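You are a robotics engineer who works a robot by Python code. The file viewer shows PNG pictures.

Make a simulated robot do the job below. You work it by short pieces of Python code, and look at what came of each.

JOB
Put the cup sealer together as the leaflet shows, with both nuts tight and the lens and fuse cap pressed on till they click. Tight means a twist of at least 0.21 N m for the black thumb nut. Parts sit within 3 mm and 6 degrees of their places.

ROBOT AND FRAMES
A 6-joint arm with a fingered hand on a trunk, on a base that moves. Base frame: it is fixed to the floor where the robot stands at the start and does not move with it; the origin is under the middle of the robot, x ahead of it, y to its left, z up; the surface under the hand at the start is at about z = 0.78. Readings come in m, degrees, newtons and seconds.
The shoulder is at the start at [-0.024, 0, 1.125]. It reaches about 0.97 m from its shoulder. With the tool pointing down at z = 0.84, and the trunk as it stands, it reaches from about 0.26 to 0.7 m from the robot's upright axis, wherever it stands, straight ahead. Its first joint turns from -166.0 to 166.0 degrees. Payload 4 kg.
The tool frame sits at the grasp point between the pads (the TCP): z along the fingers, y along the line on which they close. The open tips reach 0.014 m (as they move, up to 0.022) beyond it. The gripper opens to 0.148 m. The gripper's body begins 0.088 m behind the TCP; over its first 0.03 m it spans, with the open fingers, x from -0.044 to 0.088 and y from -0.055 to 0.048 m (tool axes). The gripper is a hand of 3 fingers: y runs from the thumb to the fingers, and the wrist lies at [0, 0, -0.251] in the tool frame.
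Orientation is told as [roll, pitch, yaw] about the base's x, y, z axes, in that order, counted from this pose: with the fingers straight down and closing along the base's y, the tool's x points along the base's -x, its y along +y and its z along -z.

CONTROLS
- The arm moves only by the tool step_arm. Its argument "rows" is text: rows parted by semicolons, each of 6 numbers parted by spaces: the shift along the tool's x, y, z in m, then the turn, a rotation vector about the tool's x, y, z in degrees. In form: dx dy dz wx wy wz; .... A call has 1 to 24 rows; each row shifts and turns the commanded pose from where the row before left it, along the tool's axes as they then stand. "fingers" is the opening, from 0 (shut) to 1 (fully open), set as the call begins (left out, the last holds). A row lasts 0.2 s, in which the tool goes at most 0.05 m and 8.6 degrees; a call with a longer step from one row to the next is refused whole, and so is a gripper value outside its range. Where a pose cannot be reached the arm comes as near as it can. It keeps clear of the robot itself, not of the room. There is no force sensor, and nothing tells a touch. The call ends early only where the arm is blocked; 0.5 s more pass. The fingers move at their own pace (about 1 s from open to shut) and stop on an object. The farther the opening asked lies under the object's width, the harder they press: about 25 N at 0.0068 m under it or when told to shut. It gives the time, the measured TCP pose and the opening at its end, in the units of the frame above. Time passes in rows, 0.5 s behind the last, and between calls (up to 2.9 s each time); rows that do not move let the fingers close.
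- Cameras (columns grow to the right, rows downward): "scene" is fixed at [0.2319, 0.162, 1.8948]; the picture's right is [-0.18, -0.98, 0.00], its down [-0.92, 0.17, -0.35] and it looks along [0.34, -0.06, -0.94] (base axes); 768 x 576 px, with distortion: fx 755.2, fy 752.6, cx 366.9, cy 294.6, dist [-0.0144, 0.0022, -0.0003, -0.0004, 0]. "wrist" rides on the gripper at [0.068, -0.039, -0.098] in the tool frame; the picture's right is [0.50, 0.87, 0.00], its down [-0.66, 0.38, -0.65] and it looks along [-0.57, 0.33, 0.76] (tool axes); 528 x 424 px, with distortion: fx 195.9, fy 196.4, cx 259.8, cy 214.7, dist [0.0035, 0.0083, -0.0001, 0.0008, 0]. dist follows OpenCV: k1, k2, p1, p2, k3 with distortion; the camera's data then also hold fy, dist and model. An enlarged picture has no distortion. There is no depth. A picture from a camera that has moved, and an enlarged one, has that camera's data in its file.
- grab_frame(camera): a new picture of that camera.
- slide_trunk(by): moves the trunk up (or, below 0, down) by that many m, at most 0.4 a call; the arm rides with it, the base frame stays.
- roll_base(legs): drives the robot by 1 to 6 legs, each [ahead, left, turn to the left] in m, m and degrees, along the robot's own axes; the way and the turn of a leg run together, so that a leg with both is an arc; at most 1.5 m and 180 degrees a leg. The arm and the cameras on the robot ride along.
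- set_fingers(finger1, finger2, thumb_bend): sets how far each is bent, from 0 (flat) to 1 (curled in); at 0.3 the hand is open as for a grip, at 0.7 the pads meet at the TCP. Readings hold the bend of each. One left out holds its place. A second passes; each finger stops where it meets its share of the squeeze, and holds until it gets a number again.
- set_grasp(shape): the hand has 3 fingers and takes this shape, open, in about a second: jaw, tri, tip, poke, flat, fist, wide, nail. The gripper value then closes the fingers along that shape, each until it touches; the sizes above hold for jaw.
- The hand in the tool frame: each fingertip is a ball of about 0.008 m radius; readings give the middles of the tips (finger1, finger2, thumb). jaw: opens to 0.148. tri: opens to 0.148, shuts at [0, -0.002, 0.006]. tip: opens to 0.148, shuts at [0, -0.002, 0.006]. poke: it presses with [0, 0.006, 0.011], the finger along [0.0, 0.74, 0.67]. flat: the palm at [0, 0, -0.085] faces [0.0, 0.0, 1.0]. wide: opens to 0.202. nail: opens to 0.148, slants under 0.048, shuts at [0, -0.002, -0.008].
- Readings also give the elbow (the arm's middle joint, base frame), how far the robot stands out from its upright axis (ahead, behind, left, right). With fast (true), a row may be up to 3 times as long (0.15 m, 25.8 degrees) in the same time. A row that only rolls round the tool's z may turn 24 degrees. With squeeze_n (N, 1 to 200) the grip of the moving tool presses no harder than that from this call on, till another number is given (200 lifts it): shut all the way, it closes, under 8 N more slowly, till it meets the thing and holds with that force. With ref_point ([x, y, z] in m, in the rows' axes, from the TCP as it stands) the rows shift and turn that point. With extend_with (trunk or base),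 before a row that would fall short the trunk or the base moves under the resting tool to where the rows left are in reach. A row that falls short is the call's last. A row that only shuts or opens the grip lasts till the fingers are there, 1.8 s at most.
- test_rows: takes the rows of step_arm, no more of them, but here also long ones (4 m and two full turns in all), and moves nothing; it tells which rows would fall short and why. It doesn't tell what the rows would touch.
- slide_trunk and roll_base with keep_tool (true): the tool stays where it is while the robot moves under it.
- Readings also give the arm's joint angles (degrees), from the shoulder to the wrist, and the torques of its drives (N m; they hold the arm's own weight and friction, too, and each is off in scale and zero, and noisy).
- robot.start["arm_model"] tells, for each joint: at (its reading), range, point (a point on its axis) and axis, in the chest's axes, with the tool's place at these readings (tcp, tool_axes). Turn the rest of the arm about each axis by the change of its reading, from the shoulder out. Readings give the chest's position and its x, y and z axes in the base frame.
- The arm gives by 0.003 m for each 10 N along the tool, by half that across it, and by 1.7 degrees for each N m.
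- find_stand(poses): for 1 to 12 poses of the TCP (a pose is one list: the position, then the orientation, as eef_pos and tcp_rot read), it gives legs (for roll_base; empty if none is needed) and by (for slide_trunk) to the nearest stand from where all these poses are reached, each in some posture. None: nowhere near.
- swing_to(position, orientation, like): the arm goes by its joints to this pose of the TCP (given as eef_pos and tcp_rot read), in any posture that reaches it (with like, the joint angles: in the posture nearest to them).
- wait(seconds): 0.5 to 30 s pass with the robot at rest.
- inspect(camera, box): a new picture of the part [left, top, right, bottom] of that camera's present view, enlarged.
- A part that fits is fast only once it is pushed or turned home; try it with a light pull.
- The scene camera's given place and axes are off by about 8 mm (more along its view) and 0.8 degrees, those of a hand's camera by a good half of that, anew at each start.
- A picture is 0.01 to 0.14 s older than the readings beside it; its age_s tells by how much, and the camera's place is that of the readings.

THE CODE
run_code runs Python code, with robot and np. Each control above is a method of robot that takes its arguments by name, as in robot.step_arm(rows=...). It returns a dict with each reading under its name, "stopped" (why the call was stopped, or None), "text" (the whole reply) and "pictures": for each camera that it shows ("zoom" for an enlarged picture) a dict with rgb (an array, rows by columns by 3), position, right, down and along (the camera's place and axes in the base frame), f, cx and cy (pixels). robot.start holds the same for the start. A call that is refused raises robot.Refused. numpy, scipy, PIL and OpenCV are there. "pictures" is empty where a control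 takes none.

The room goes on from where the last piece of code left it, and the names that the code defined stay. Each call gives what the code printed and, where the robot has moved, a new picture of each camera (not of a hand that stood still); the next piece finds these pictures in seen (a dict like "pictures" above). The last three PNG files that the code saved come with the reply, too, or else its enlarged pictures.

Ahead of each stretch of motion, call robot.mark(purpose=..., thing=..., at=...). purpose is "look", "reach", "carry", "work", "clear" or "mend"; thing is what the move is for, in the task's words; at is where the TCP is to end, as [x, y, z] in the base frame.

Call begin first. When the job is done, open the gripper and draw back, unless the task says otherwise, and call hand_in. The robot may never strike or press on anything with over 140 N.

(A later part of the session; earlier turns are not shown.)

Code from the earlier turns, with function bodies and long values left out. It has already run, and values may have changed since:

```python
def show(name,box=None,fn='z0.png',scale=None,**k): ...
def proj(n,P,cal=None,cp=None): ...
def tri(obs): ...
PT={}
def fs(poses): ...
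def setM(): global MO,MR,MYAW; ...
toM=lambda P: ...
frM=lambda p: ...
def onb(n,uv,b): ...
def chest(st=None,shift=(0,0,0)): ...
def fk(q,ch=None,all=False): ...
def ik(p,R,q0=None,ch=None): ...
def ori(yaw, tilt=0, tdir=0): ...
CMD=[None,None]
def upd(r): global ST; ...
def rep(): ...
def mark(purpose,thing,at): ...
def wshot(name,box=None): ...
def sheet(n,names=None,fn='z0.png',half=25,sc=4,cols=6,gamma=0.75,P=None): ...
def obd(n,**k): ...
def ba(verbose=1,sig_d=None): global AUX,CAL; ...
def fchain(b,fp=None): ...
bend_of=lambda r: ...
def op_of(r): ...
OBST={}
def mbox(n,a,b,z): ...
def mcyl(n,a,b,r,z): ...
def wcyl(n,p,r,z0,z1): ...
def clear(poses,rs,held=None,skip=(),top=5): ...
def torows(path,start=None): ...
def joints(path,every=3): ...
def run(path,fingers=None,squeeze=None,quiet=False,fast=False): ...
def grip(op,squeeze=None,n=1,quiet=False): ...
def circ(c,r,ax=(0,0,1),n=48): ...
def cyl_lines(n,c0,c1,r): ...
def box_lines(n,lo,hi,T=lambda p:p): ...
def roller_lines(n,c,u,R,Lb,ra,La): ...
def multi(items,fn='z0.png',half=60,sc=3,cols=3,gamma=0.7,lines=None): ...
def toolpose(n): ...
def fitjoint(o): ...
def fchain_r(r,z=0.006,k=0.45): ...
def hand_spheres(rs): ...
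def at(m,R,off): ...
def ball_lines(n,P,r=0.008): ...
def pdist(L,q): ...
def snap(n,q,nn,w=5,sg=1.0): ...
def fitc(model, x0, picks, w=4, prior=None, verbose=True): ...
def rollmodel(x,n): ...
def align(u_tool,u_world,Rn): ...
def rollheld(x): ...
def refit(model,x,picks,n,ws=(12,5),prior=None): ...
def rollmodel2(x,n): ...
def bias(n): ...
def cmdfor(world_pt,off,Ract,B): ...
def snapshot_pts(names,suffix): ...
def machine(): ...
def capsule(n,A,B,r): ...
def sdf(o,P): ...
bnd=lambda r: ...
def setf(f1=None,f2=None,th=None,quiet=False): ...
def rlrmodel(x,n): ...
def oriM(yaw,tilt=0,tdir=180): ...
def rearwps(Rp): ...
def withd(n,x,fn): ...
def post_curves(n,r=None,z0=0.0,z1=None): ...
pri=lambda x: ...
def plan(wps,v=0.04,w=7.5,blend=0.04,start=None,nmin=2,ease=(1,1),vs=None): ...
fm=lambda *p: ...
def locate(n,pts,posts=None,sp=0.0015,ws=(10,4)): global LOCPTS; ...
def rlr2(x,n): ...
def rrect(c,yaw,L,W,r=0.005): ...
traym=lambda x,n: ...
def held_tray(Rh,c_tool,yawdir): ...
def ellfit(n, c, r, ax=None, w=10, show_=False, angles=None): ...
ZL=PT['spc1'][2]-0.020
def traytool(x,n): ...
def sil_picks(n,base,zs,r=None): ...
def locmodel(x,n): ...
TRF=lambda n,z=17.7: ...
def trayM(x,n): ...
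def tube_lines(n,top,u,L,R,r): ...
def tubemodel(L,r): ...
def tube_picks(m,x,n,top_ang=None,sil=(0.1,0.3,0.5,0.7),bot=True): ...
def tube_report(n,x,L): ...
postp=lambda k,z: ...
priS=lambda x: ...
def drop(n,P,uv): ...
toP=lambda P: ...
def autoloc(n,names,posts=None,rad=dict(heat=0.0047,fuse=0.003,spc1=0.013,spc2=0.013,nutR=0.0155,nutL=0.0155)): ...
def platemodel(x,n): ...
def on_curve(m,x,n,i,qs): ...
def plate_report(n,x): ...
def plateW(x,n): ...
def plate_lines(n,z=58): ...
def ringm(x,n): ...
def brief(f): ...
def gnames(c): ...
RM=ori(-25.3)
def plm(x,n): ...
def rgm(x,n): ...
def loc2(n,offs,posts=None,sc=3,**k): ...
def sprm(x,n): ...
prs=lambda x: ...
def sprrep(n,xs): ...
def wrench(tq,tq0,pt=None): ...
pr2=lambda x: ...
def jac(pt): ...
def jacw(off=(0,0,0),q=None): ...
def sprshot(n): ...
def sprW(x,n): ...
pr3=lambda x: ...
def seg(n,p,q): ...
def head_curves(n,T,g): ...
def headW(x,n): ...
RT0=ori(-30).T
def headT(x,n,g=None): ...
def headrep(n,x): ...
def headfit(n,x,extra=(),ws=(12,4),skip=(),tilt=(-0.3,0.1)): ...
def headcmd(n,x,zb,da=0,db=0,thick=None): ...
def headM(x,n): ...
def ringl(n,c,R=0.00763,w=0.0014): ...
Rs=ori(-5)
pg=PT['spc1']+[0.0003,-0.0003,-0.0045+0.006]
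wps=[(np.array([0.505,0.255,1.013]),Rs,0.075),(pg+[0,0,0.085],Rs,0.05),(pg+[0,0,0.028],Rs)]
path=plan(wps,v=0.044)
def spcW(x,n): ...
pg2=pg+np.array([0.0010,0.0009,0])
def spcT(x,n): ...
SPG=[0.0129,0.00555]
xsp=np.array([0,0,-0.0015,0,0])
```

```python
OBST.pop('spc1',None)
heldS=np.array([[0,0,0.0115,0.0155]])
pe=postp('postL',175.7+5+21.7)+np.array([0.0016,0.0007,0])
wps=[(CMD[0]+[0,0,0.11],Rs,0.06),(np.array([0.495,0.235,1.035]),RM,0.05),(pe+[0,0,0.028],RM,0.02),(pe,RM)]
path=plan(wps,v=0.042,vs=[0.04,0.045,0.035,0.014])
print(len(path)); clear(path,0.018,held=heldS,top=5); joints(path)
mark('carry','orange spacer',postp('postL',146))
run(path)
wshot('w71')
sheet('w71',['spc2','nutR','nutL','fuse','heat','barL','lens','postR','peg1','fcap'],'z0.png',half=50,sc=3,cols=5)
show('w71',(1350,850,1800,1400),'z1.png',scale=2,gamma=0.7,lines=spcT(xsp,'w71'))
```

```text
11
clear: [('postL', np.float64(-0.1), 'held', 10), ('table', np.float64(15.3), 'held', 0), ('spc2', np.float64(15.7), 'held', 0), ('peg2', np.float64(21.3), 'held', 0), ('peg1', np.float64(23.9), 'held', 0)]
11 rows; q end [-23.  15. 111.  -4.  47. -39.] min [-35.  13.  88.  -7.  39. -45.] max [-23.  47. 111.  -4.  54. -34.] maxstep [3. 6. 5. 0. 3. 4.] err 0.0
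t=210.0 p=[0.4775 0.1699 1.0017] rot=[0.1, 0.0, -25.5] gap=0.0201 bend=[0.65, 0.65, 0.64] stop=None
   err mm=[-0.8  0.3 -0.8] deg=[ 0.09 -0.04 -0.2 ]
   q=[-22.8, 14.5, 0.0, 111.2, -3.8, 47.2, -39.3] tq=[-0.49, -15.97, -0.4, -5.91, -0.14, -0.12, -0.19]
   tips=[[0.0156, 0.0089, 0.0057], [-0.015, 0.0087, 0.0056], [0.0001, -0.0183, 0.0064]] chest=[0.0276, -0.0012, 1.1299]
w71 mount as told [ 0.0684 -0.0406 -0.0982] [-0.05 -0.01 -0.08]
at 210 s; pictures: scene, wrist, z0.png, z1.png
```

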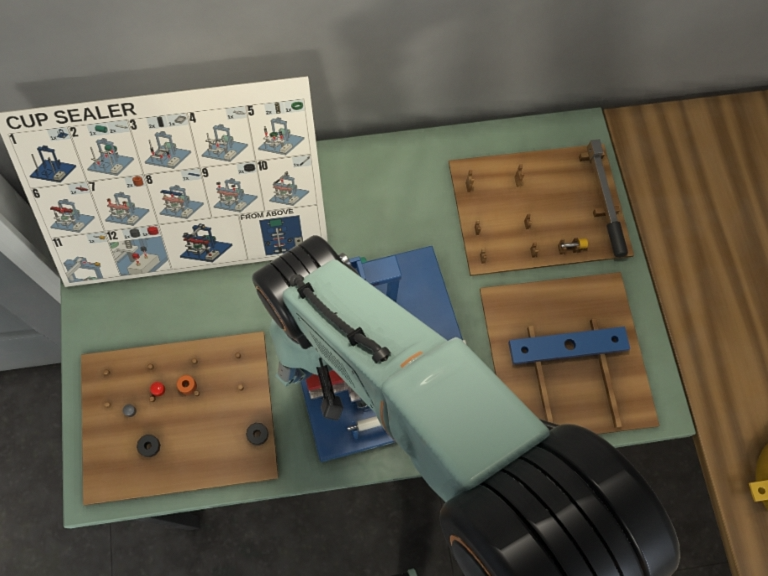

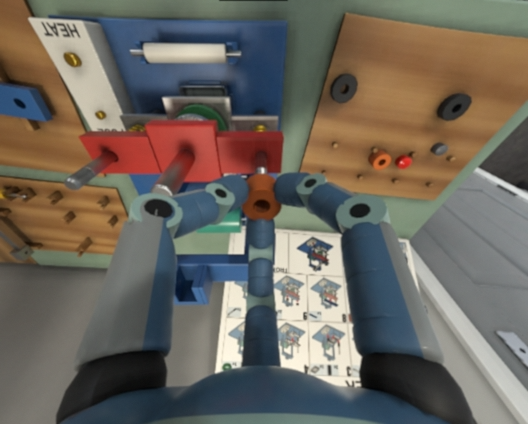

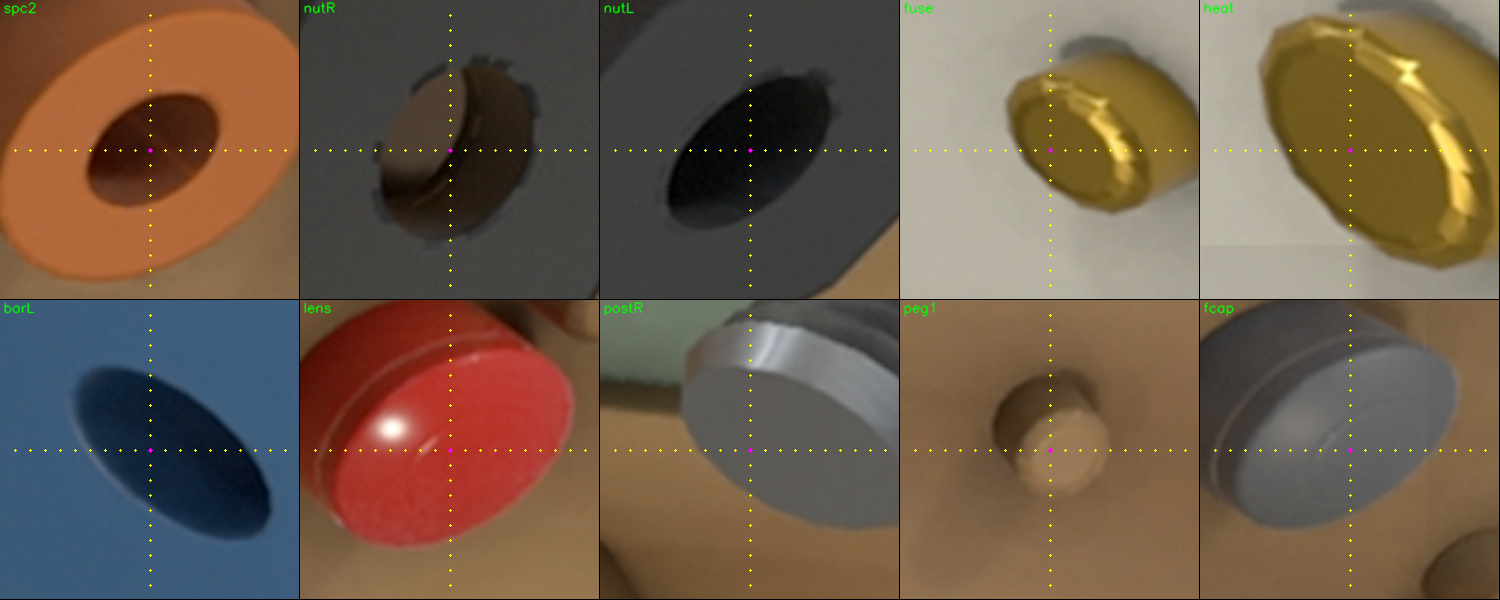

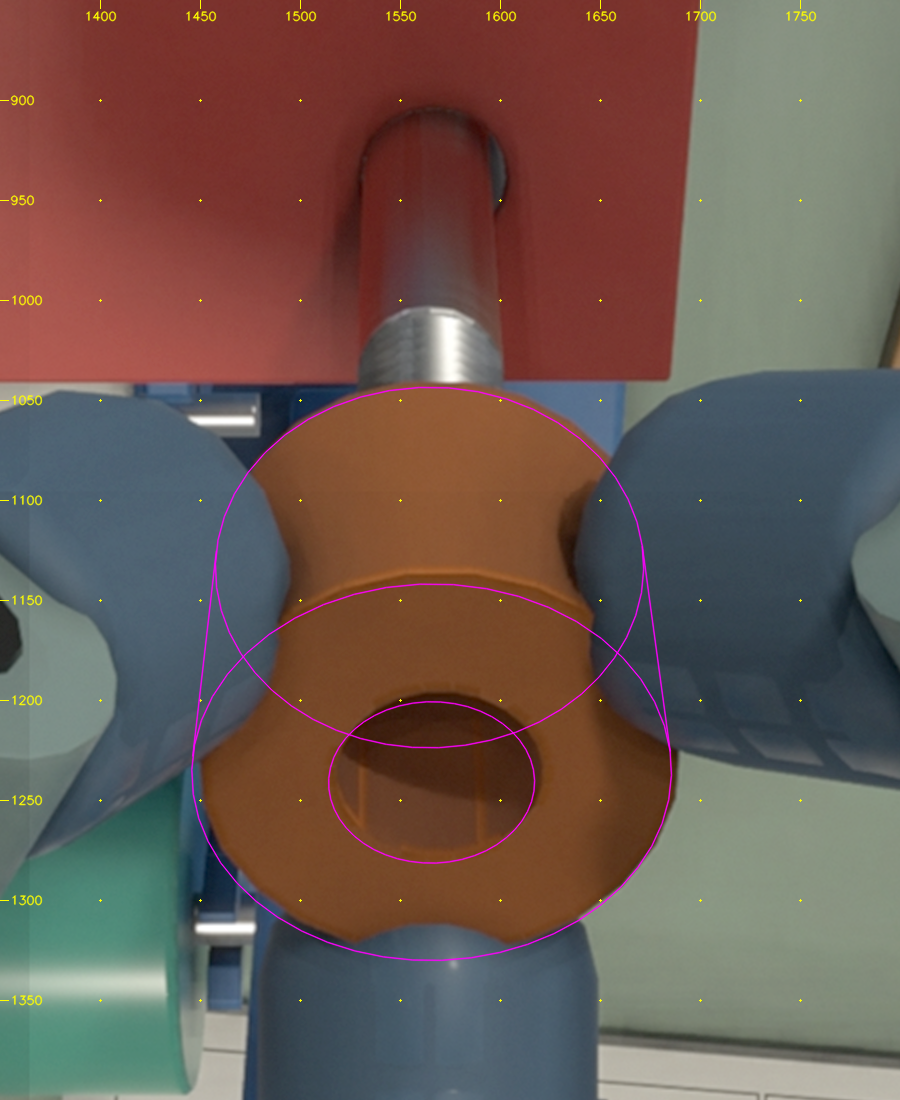

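```python
loc2('w71',dict(spc2=(3,0),nutR=(7,1),nutL=(-1,2),fuse=(20,-4),heat=(20,-7),barL=(21,3),lens=(2,-2),postR=(54,-2)),posts=[[130,137,144,151,160,164],[132,138,144,151]],ws=(5,3))
def spcfit(n,x,ws=(8,4),bot=True):
    M_=spcT(x,n); pk=[]
    c=M_[1].mean(0)
    for q in M_[1][:-1]:
        d=q-c; ang=np.degrees(np.arctan2(d[0],-d[1]))
        if abs(ang)<42 or 92<abs(ang)<140: pk.append((1,tuple(q)))
    c=M_[4].mean(0)
    for q in M_[4][:-1:2]:
        d=q-c; ang=np.degrees(np.arctan2(d[0],-d[1]))
        if abs(ang)<75: pk.append((4,tuple(q)))
    c=M_[0].mean(0)
    for q in M_[0][:-1]:
        d=q-c; ang=np.degrees(np.arctan2(d[0],-d[1]))
        if abs(ang)<55: pk.append((0,tuple(q)))
    z0=x[2]
    return refit(spcT,x,pk,n,ws=ws,prior=lambda x:np.r_[(x[2]-z0)/0.0003])[0]
xsp1=spcfit('w71',np.array([-0.0006,0.0003,-0.0016,-0.0003,0.0002]))
def spcrep(n,x):
    tp,tR=toolpose(n); top=tp+tR@(RT0@x[:3]); u=tR@RT0@np.array([x[3]/0.02,x[4]/0.02,1]); u/=np.linalg.norm(u)
    print('top',(toM(top)*1e3).round(2),'bot',(toM(top-0.02*u)*1e3).round(2))
spcrep('w71',xsp1)
show('w71',(1350,850,1800,1400),'z1.png',scale=2,gamma=0.7,lines=spcT(xsp1,'w71')+post_curves('w71')[:4]+[proj('w71',circ(postp('postL',156),0.005))])
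```

```text
fit [-0.64 -1.29  0.9   1.16 -3.16  1.01  4.94] sd [0.12 0.05 0.11 0.35 0.86 0.41 0.03] 
  res [-0.3 -0.6  0.7  0.5 -0.1 -0.3  0.6  0.5  1.5  2.  -0.3 -2.2 -0.2 -0.9 -1.4  0.4 -0.  -0.5  0.2 -0.5  0.5 -0.5 -0.6 -0.8  0.4 -0.3  0.7  2.7 -0.5  0.2 -3.
 -0.   0.2 -0.   0.5  0.5 -0.4 -0.9  0.6  0.4 -1.2  0.4 -0.2]
bias vs cmd [-1.4  -0.95  0.12] [ 0.16 -0.22 -0.14]
fit [-0.35  0.41 -1.83 -0.21  0.22] sd [0.1  0.04 0.14 0.05 0.09] 
  res [-0.2  3.1 -0.4 -0.2 -0.4 -0.2 -0.3 -0.  -0.3  0.2  3.2 -0.9  0.1  0.1  0.6 -1.1 -0.4 -0.7  0.6  0.1 -0.4 -0.1 -0.3 -0.  -0.2 -0.1 -0.2 -0.4 -0.2 -0.2 -0.3
 -0.3 -0.3 -0.3  0.1  0.1 -0.1 -0.   0.   0.1 -0.7 -0.6 -0.1  0.2  0.4  0.2  0.2 -0.2 -0.8]
top [ -0.16  70.11 200.68] bot [  0.13  69.94 180.69]
at 210 s; pictures: z1.png
```

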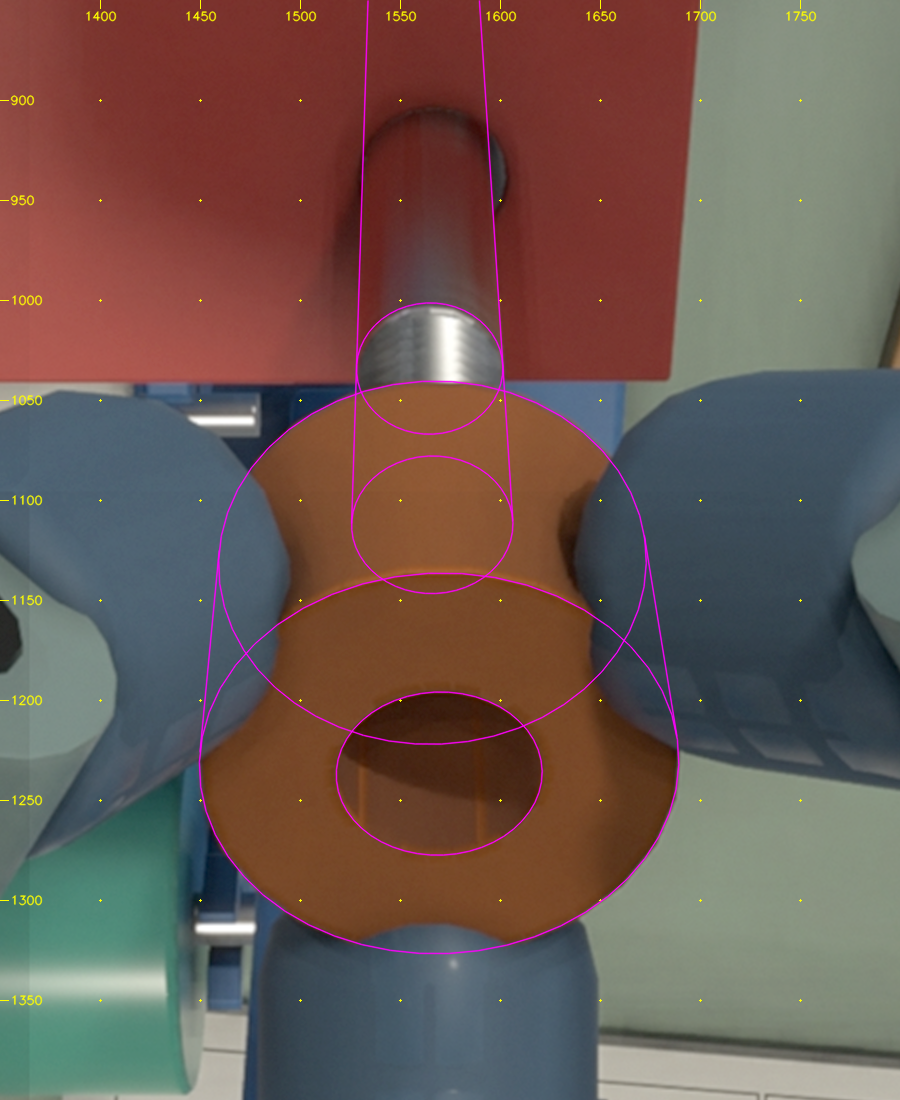

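```python
c0=CMD[0].copy(); d_=MR@np.array([0.0001,-0.0002,0])
run(plan([(c0+d_+[0,0,-0.008],RM,0.001),(c0+d_+[0,0,-0.022],RM,0.001),(c0+d_+[0,0,-0.0285],RM)],v=0.007,vs=[0.004,0.007,0.003]))
wshot('w72',box=(130,60,400,330))
show('w72',(1350,850,1800,1400),'z1.png',scale=1.6,gamma=0.7,lines=spcT(xsp1,'w72'))
```

```text
t=211.9 p=[0.4784 0.1688 0.9751] rot=[0.2, 0.0, -25.5] gap=0.0201 bend=[0.65, 0.65, 0.64] stop=None
   err mm=[ 0.  -0.6  1.1] deg=[ 0.18 -0.09 -0.2 ]
   q=[-22.6, 17.1, 0.0, 112.6, -4.1, 43.1, -39.1] tq=[-0.6, -15.8, -0.5, -5.23, -0.13, -0.11, -0.23]
   tips=[[0.0156, 0.0089, 0.0057], [-0.015, 0.0087, 0.0056], [0.0001, -0.0183, 0.0064]] chest=[0.0274, -0.0012, 1.1299]
w72 mount as told [ 0.0716 -0.0399 -0.0971] [-0.02 -0.03  0.03]
at 212 s; pictures: scene, wrist, z1.png
```

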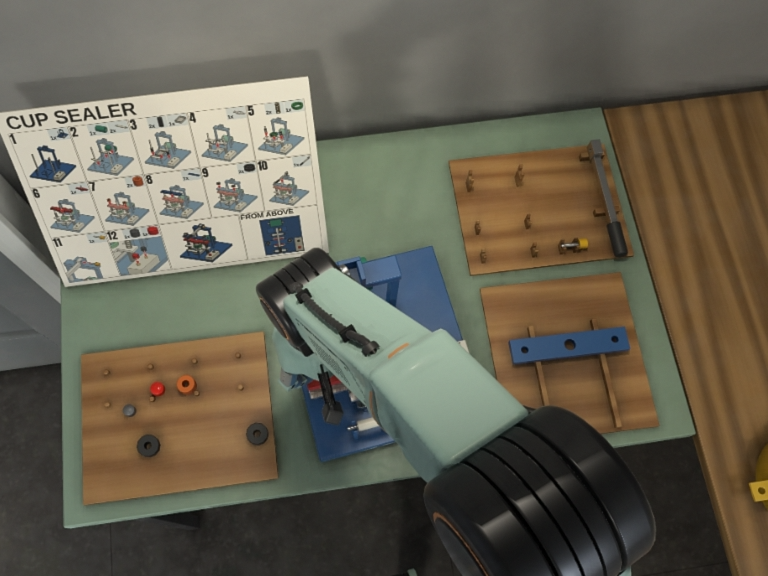

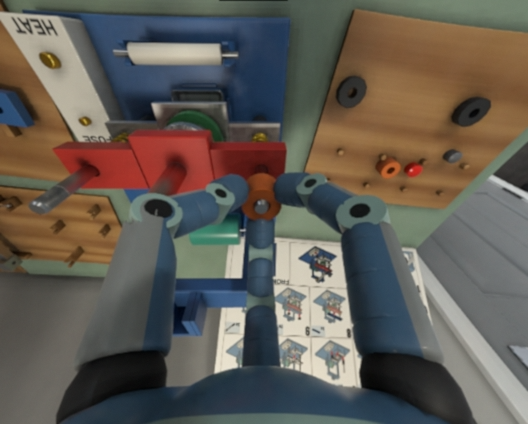

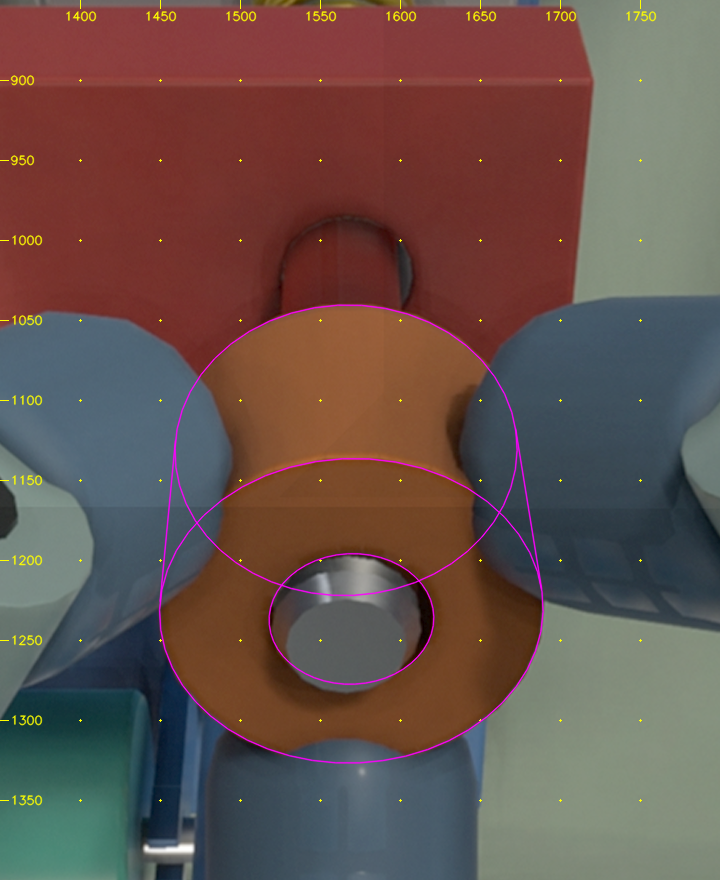

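```python
c0=CMD[0].copy()
run(plan([(c0+[0,-0.0001,-0.0278],RM)],v=0.011))
wshot('w73',box=(200,130,330,260))
pu=postp('postL',204)+np.array([0.001,0,0])
mark('clear','orange spacer',pu)
run([tuple(CMD)]*1+plan([(CMD[0]+[0,0,0.012],RM,0.004),(pu,RM)],v=0.03,vs=[0.012,0.03]),fingers=op_of(0.0275))
wshot('w74')
mcyl('spcLm',0,70,13,(124,144))
show('w73',(1350,850,1800,1400),'z0.png',scale=1.3,gamma=0.7,lines=spcT(xsp1,'w73'))
show('w74',(1100,650,2000,1400),'z1.png',scale=1.2,gamma=0.6,lines=cyl_lines('w74',postp('postL',124.2),postp('postL',144.2),0.0129))
```

```text
t=213.2 p=[0.4781 0.1695 0.9465] rot=[0.1, 0.0, -25.5] gap=0.0201 bend=[0.65, 0.65, 0.64] stop=None
   err mm=[-0.3  0.2  0.3] deg=[ 0.09 -0.04 -0.2 ]
   q=[-22.5, 20.1, 0.0, 113.7, -4.4, 39.0, -38.8] tq=[-0.35, -16.19, -0.38, -4.57, -0.02, 0.02, -0.22]
   tips=[[0.0156, 0.0089, 0.0057], [-0.015, 0.0087, 0.0056], [0.0001, -0.0183, 0.0064]] chest=[0.0274, -0.0013, 1.1299]
w73 mount as told [ 0.0703 -0.0403 -0.098 ] [-0.1  -0.1   0.01]
t=215.3 p=[0.4762 0.1676 1.0054] rot=[0.1, 0.0, -25.5] gap=0.0394 bend=[0.6, 0.6, 0.59] stop=None
   err mm=[-1.5 -1.3  1.3] deg=[ 0.09 -0.04 -0.2 ]
   q=[-22.8, 14.1, 0.0, 111.3, -3.8, 47.5, -39.3] tq=[0.51, -15.68, -0.42, -5.93, -0.01, 0.02, -0.28]
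   tips=[[0.024, 0.013, 0.0059], [-0.0239, 0.0144, 0.0054], [0.0002, -0.0275, 0.006]] chest=[0.0275, -0.0012, 1.1299]
w74 mount as told [ 0.07   -0.0384 -0.0979] [-0.11 -0.12 -0.03]
at 215 s; pictures: scene, wrist, z0.png, z1.png
```

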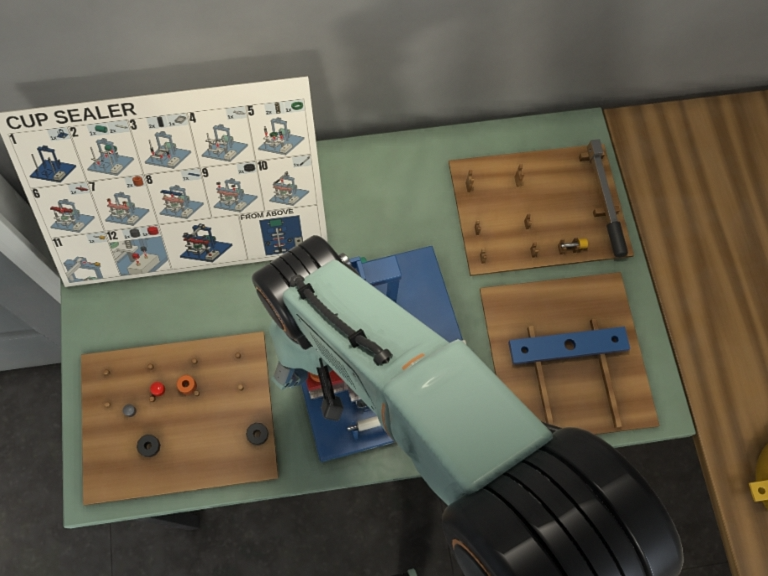

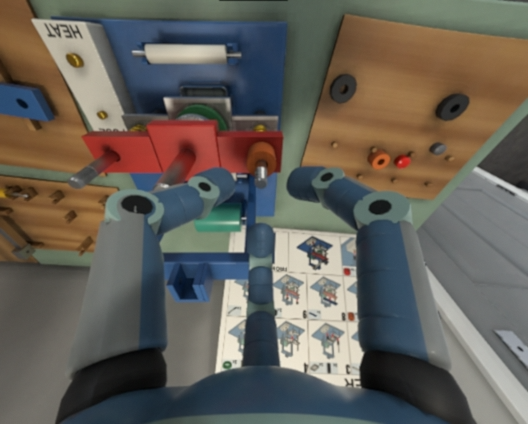

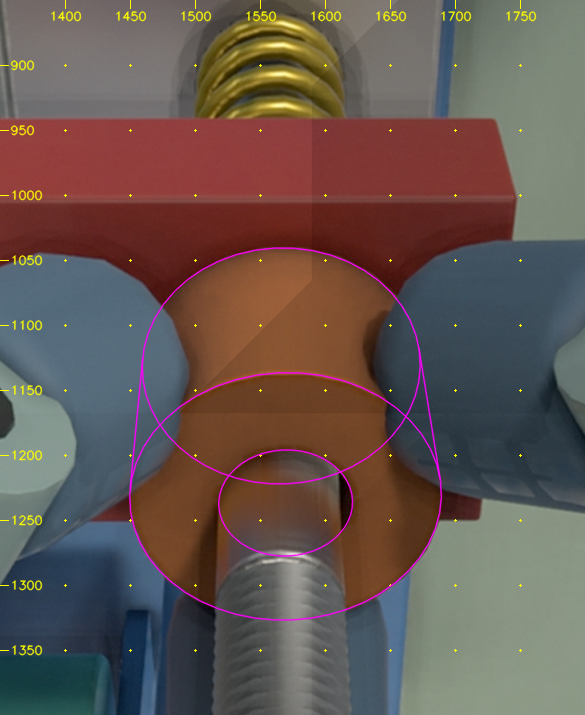

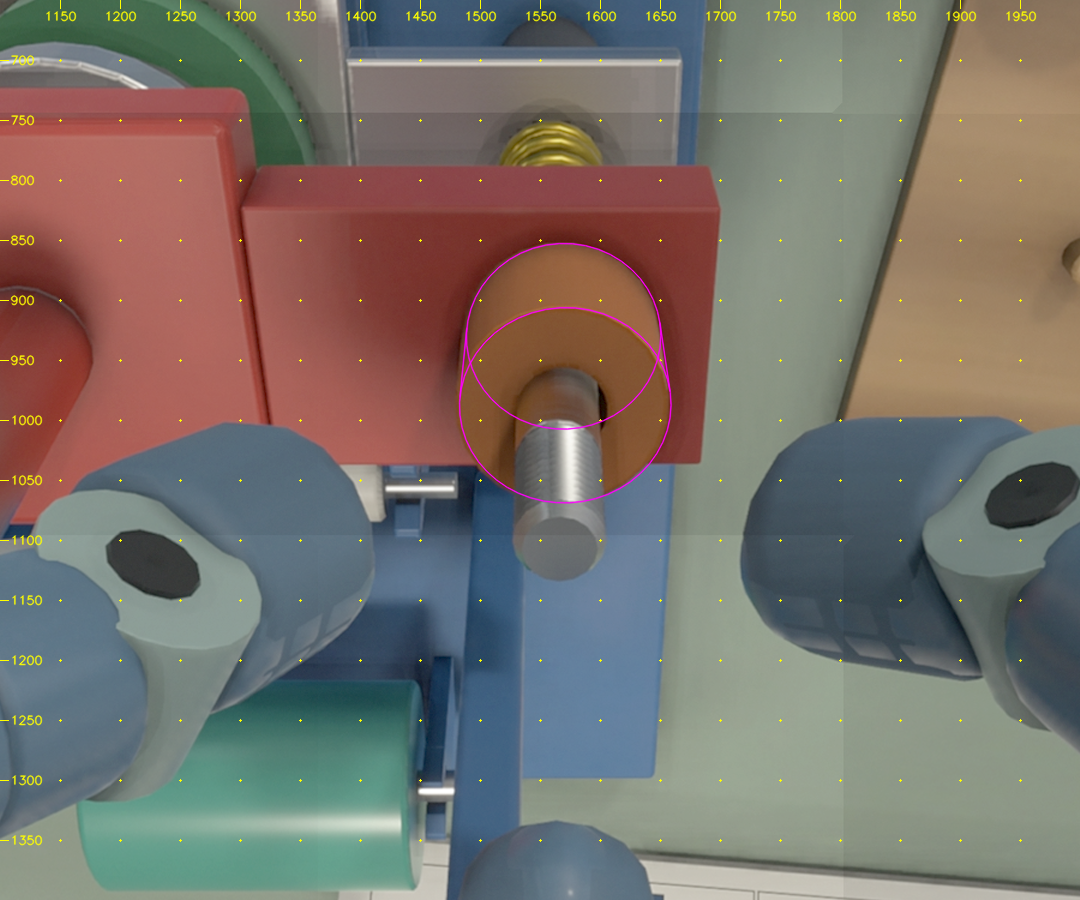

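```python
pg=PT['spc2']+[0.0009,0.0004,-0.0045+0.006]
wps=[(np.array([0.505,0.295,1.0]),Rs,0.075),(pg+[0,0,0.085],Rs,0.05),(pg+[0,0,0.025],Rs,0.005),(pg,Rs)]
path=plan(wps,v=0.044,vs=[0.044,0.044,0.035,0.016])
print(len(path)); clear(path,0.0275,top=5)
mark('reach','orange spacer',pg)
run(path)
wshot('w75',box=(200,130,330,260))
show('w75',(1350,950,1800,1400),'z0.png',scale=1.3,gamma=0.7,lines=spcT(np.array([0,0,-0.0016,0,0]),'w75'))
```

```text
11
clear: [('spc2', np.float64(5.5), 'th2', 10), ('peg2', np.float64(9.6), 'th2', 10), ('table', np.float64(10.7), 'f12', 10), ('postL', np.float64(14.3), 'th2', 0), ('peg6', np.float64(17.5), 'f22', 10)]
t=217.9 p=[0.5251 0.3688 0.8109] rot=[0.1, -0.2, -5.1] gap=0.0392 bend=[0.6, 0.6, 0.59] stop=None
   err mm=[-0.   0.1  0.8] deg=[ 0.08 -0.21 -0.1 ]
   q=[-38.0, 51.6, 0.0, 80.7, -7.3, 41.6, -41.6] tq=[-1.75, -24.21, -0.52, -5.22, -0.09, -0.17, -0.19]
   tips=[[0.024, 0.013, 0.0059], [-0.0239, 0.0144, 0.0054], [0.0002, -0.0275, 0.006]] chest=[0.0275, -0.0011, 1.1299]
w75 mount as told [ 0.0693 -0.0378 -0.0974] [-0.02 -0.14 -0.02]
at 218 s; pictures: scene, wrist, z0.png
```

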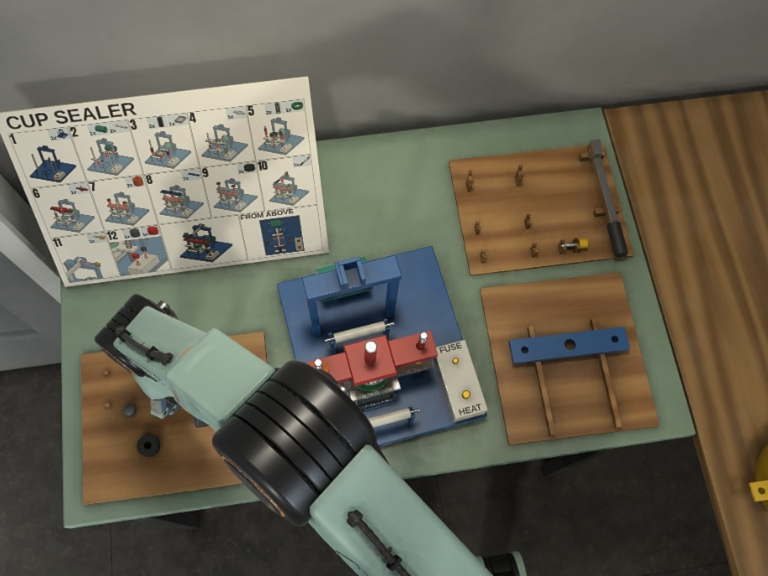

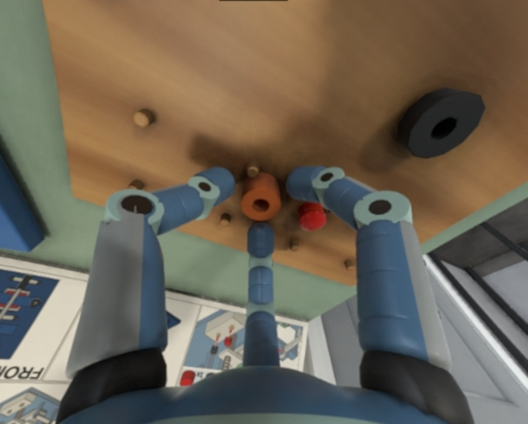

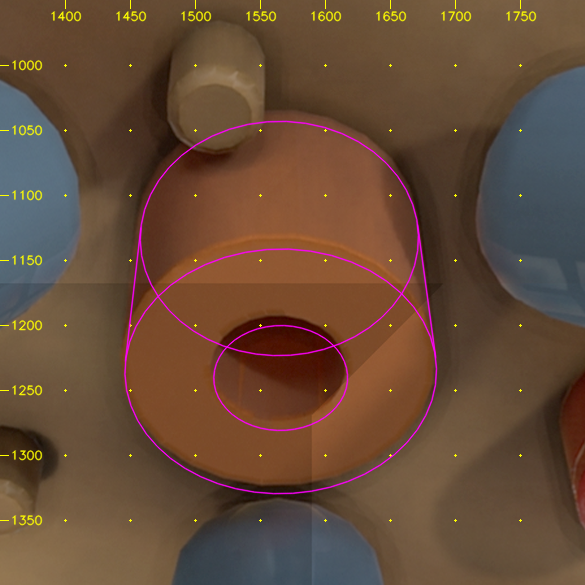

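```python
grip(0,squeeze=10)
OBST.pop('spc2',None)
pe=postp('postR',175.7+5+21.8)+np.array([0.0017,0.0008,0])
wps=[(CMD[0]+[0,0,0.02],Rs,0.004),(CMD[0]+[0,0,0.11],Rs,0.06),(np.array([0.495,0.24,1.04]),RM,0.07),(pe+[0,0,0.036],RM,0.028),(pe,RM)]
path=plan(wps,v=0.042,vs=[0.02,0.04,0.045,0.042,0.014])
print(len(path)); clear(path,0.018,held=heldS,top=6); joints(path)
mark('carry','orange spacer',postp('postR',146))
run(path)
wshot('w76')
sheet('w76',['nutR','fuse','heat','barL','barC','barR','lens','postL','peg1','peg2'],'z0.png',half=50,sc=3,cols=5)
show('w76',(1350,850,1800,1400),'z1.png',scale=2,gamma=0.7,lines=spcT(xsp1,'w76'))
```

```text
t=219.3 p=[0.5249 0.3688 0.8112] rot=[0.1, -0.2, -5.1] gap=0.0232 bend=[0.65, 0.65, 0.63] stop=None
   err mm=[-0.2  0.1  1.1] deg=[ 0.08 -0.21 -0.1 ]
   q=[-38.0, 51.6, 0.0, 80.8, -7.3, 41.6, -41.6] tq=[-1.4, -23.6, -0.21, -5.73, -0.08, -0.04, -0.23]
   tips=[[0.0155, 0.0081, 0.0061], [-0.0164, 0.0083, 0.0048], [0.0001, -0.0186, 0.0046]] chest=[0.0274, -0.0012, 1.1299]
16
clear: [('postR', np.float64(0.0), 'held', 15), ('peg2', np.float64(3.3), 'held', 0), ('table', np.float64(6.3), 'held', 0), ('lens', np.float64(18.6), 'held', 0), ('peg6', np.float64(20.9), 'held', 0), ('plunger', np.float64(26.0), 'held', 11)]
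16 rows; q end [ -4.  12. 115.  -1.  46. -60.] min [-39.   9.  80.  -7.  43. -60.] max [ -4.  51. 115.  -1.  55. -35.] maxstep [5. 6. 5. 1. 3. 6.] err 0.0
t=223.0 p=[0.4894 0.0297 1.0035] rot=[0.2, -0.2, -25.0] gap=0.0222 bend=[0.66, 0.65, 0.64] stop=None
   err mm=[-0.4 -0.5  0.9] deg=[ 0.1  -0.27  0.3 ]
   q=[-4.0, 11.4, 0.0, 115.3, -0.6, 45.5, -60.4] tq=[0.24, -14.93, -0.63, -5.49, -0.19, -0.13, -0.18]
   tips=[[0.0146, 0.008, 0.0056], [-0.0162, 0.0097, 0.0053], [0.0004, -0.0179, 0.0052]] chest=[0.0275, -0.0012, 1.1299]
w76 mount as told [ 0.0694 -0.0395 -0.0958] [-0.11  0.    0.17]
at 223 s; pictures: scene, wrist, z0.png, z1.png
```

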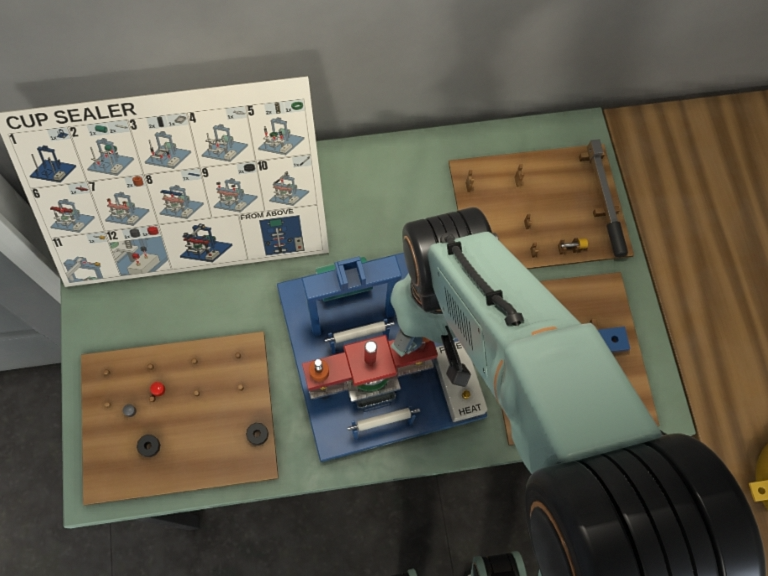

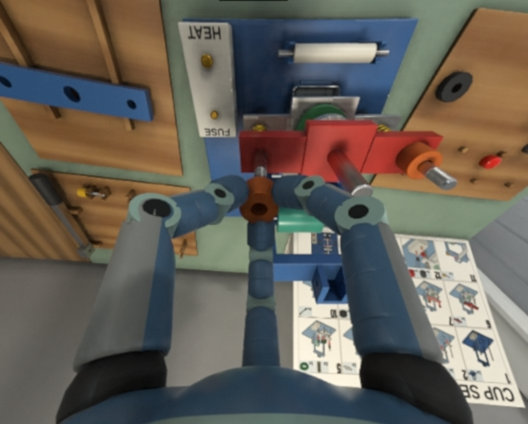

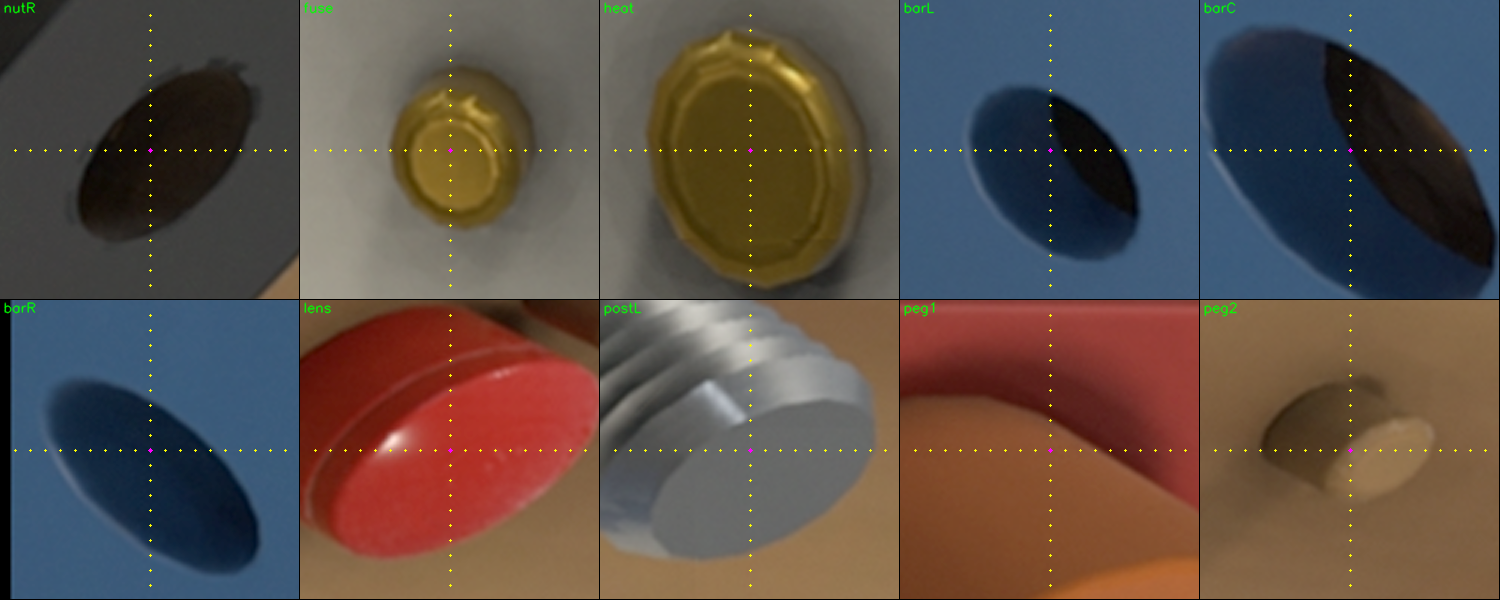

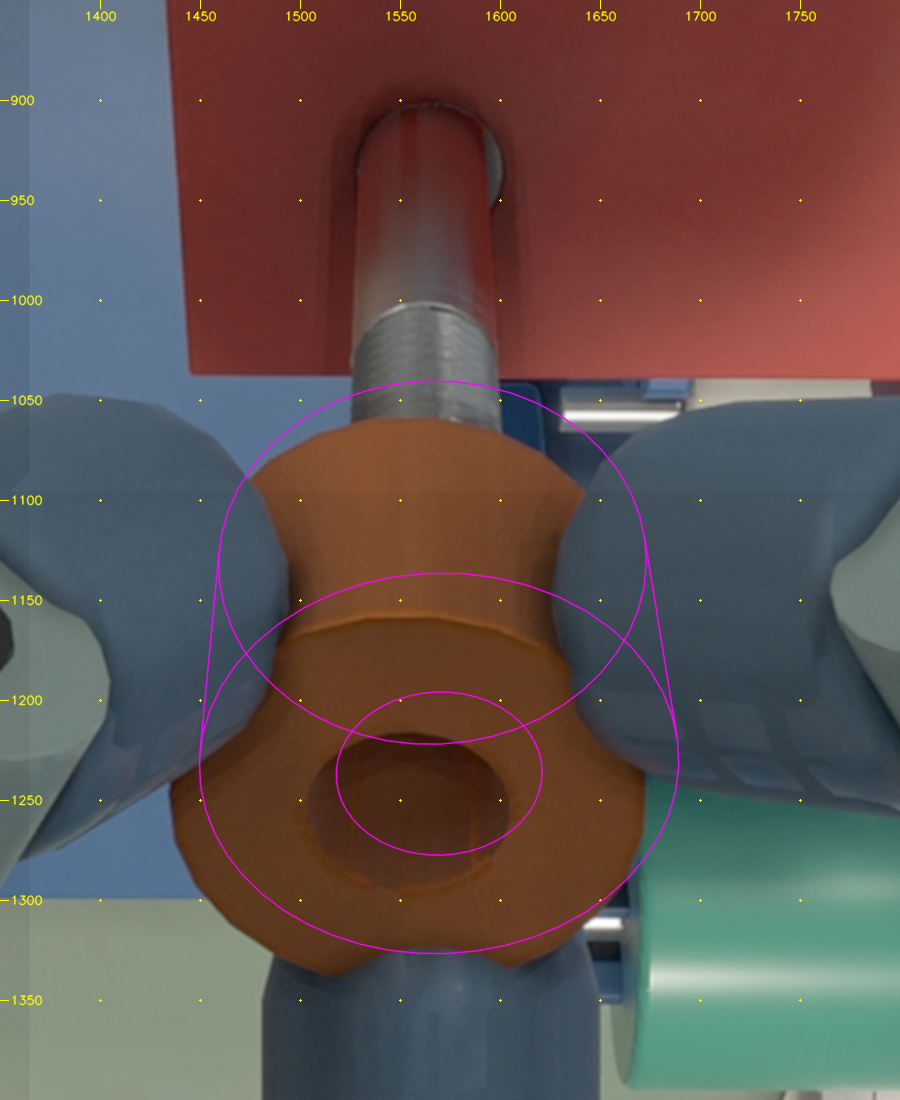

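```python
loc2('w76',dict(nutR=(14,5),fuse=(3,15),heat=(-4,13),barL=(4,24),barC=(-3,22),barR=(2,26),lens=(16,9),postL=(11,29)),posts=[[150,153,162,168],[132,138,144,151,162]],ws=(5,3))
def spcfit(n,x,ws=(8,4),sz=0.0003):
    M_=spcT(x,n); pk=[]
    c=M_[1].mean(0)
    for q in M_[1][:-1]:
        d=q-c; ang=np.degrees(np.arctan2(d[0],-d[1]))
        if abs(ang)<42 or 92<abs(ang)<140: pk.append((1,tuple(q)))
    c=M_[4].mean(0)
    for q in M_[4][:-1:2]:
        d=q-c; ang=np.degrees(np.arctan2(d[0],-d[1]))
        if abs(ang)<75: pk.append((4,tuple(q)))
    c=M_[0].mean(0)
    for q in M_[0][:-1]:
        d=q-c; ang=np.degrees(np.arctan2(d[0],-d[1]))
        if abs(ang)<55: pk.append((0,tuple(q)))
    z0=x[2]
    return refit(spcT,x,pk,n,ws=ws,prior=lambda x:np.r_[(x[2]-z0)/sz])[0]
xsp2=spcfit('w76',np.array([0.0023,-0.0012,-0.0018,-0.0003,0.0]),sz=0.001)
spcrep('w76',xsp2)
show('w76',(1350,850,1800,1400),'z1.png',scale=2,gamma=0.7,lines=spcT(xsp2,'w76')+post_curves('w76')[4:]+[proj('w76',circ(postp('postR',156),0.005))])
```

```text
fit [-1.01 -0.12 -1.1  -0.42 -1.79 -1.96  4.94] sd [0.09 0.06 0.1  0.33 0.68 0.31 0.03] 
  res [ 0.1  0.4 -0.5  0.7  0.8  1.9 -0.9 -1.2  1.3 -0.3 -0.2 -0.4 -0.7 -0.8  0.3  0.5 -0.3  3.2 -0.3  0.7  0.2  0.2 -1.1  0.2  0.2 -0.9  0.5 -0.6  0.7 -0.3  0.7
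 -0.6 -0.3 -0.5 -0.7 -0.1 -0.7 -0.2 -0.7 -0.7 -0.3]
bias vs cmd [-1.44 -0.63 -0.18] [ 0.07 -0.37  0.19]
fit [ 1.8  -1.26 -1.25  0.05 -0.19] sd [0.11 0.04 0.16 0.05 0.09] 
  res [-0.3  4.  -0.5  0.3 -0.2  0.3 -0.5  0.5 -0.2  0.5 -2.  -0.2  0.3 -0.2  0.1 -0.2  0.3 -0.2  0.6  0.5 -0.8 -0.   0.2  0.2 -1.  -0.  -0.2 -0.2 -0.2 -0.2 -0.2
  0.   0.   0.3  0.3  0.2  0.7  0.5  0.  -0.7  0.  -0.5  0.8 -0.4  0.3 -0.2  0.3 -0.7  0.5]
top [  2.09 -71.07 201.08] bot [  2.17 -70.86 181.08]
at 223 s; pictures: z1.png
```

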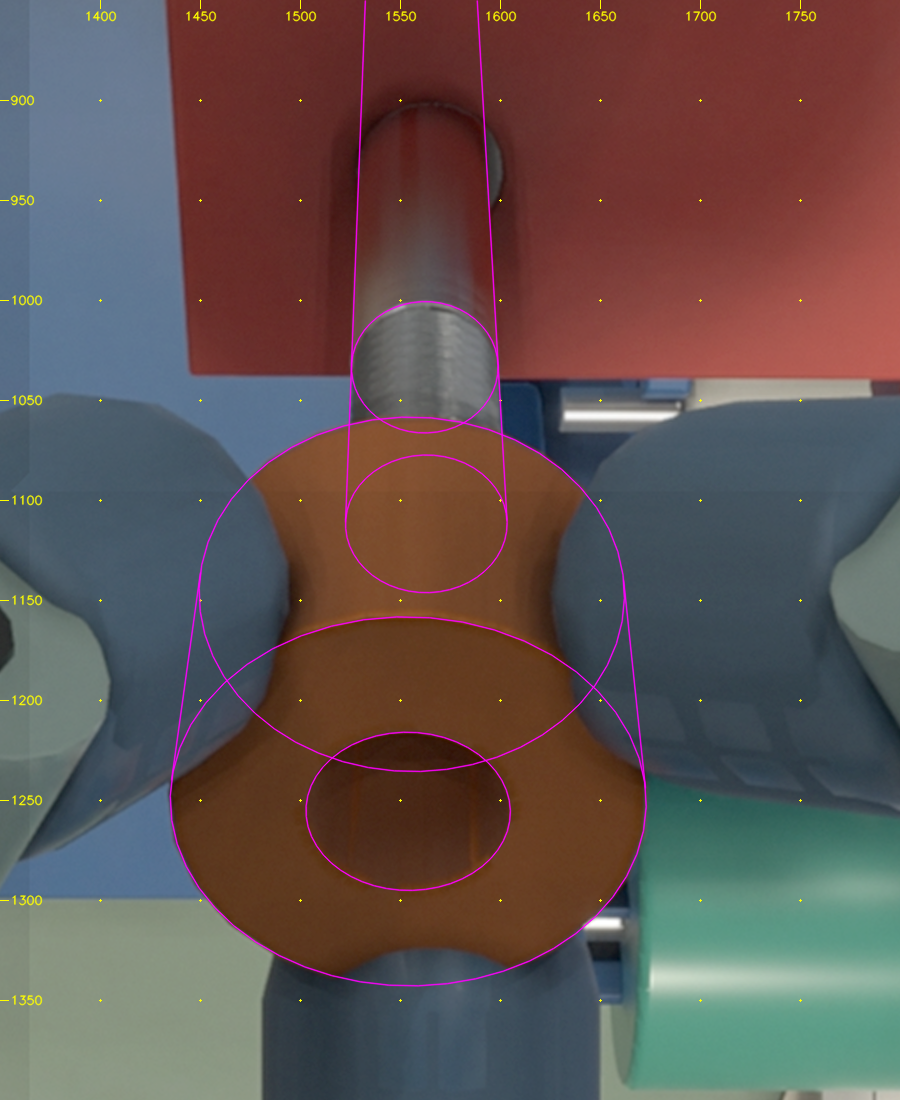

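```python
c0=CMD[0].copy(); d_=MR@np.array([-0.0021,0.0009,0])
run(plan([(c0+d_+[0,0,-0.003],RM,0.001),(c0+d_+[0,0,-0.009],RM,0.001),(c0+d_+[0,0,-0.0225],RM)],v=0.007,vs=[0.002,0.004,0.007]))
wshot('w77',box=(0,0,528,300))
sheet('w77',['nutR','fuse','heat','barL','barC','lens','postL'],'z0.png',half=50,sc=3,cols=4)
show('w77',(1350,850,1800,1400),'z1.png',scale=2,gamma=0.7,lines=spcT(xsp2,'w77'))
```

```text
t=224.7 p=[0.487  0.0309 0.9801] rot=[0.2, -0.2, -25.1] gap=0.0222 bend=[0.66, 0.65, 0.64] stop=None
   err mm=[-0.7 -0.   0. ] deg=[ 0.1  -0.27  0.2 ]
   q=[-4.1, 13.4, 0.0, 117.0, -0.7, 41.8, -60.2] tq=[-0.06, -15.03, -0.34, -5.46, -0.17, -0.17, -0.19]
   tips=[[0.0146, 0.008, 0.0056], [-0.0162, 0.0097, 0.0053], [0.0004, -0.0179, 0.0052]] chest=[0.0275, -0.0012, 1.1299]
w77 mount as told [ 0.0707 -0.0402 -0.097 ] [-0.01 -0.05 -0.01]
at 225 s; pictures: scene, wrist, z0.png, z1.png
```

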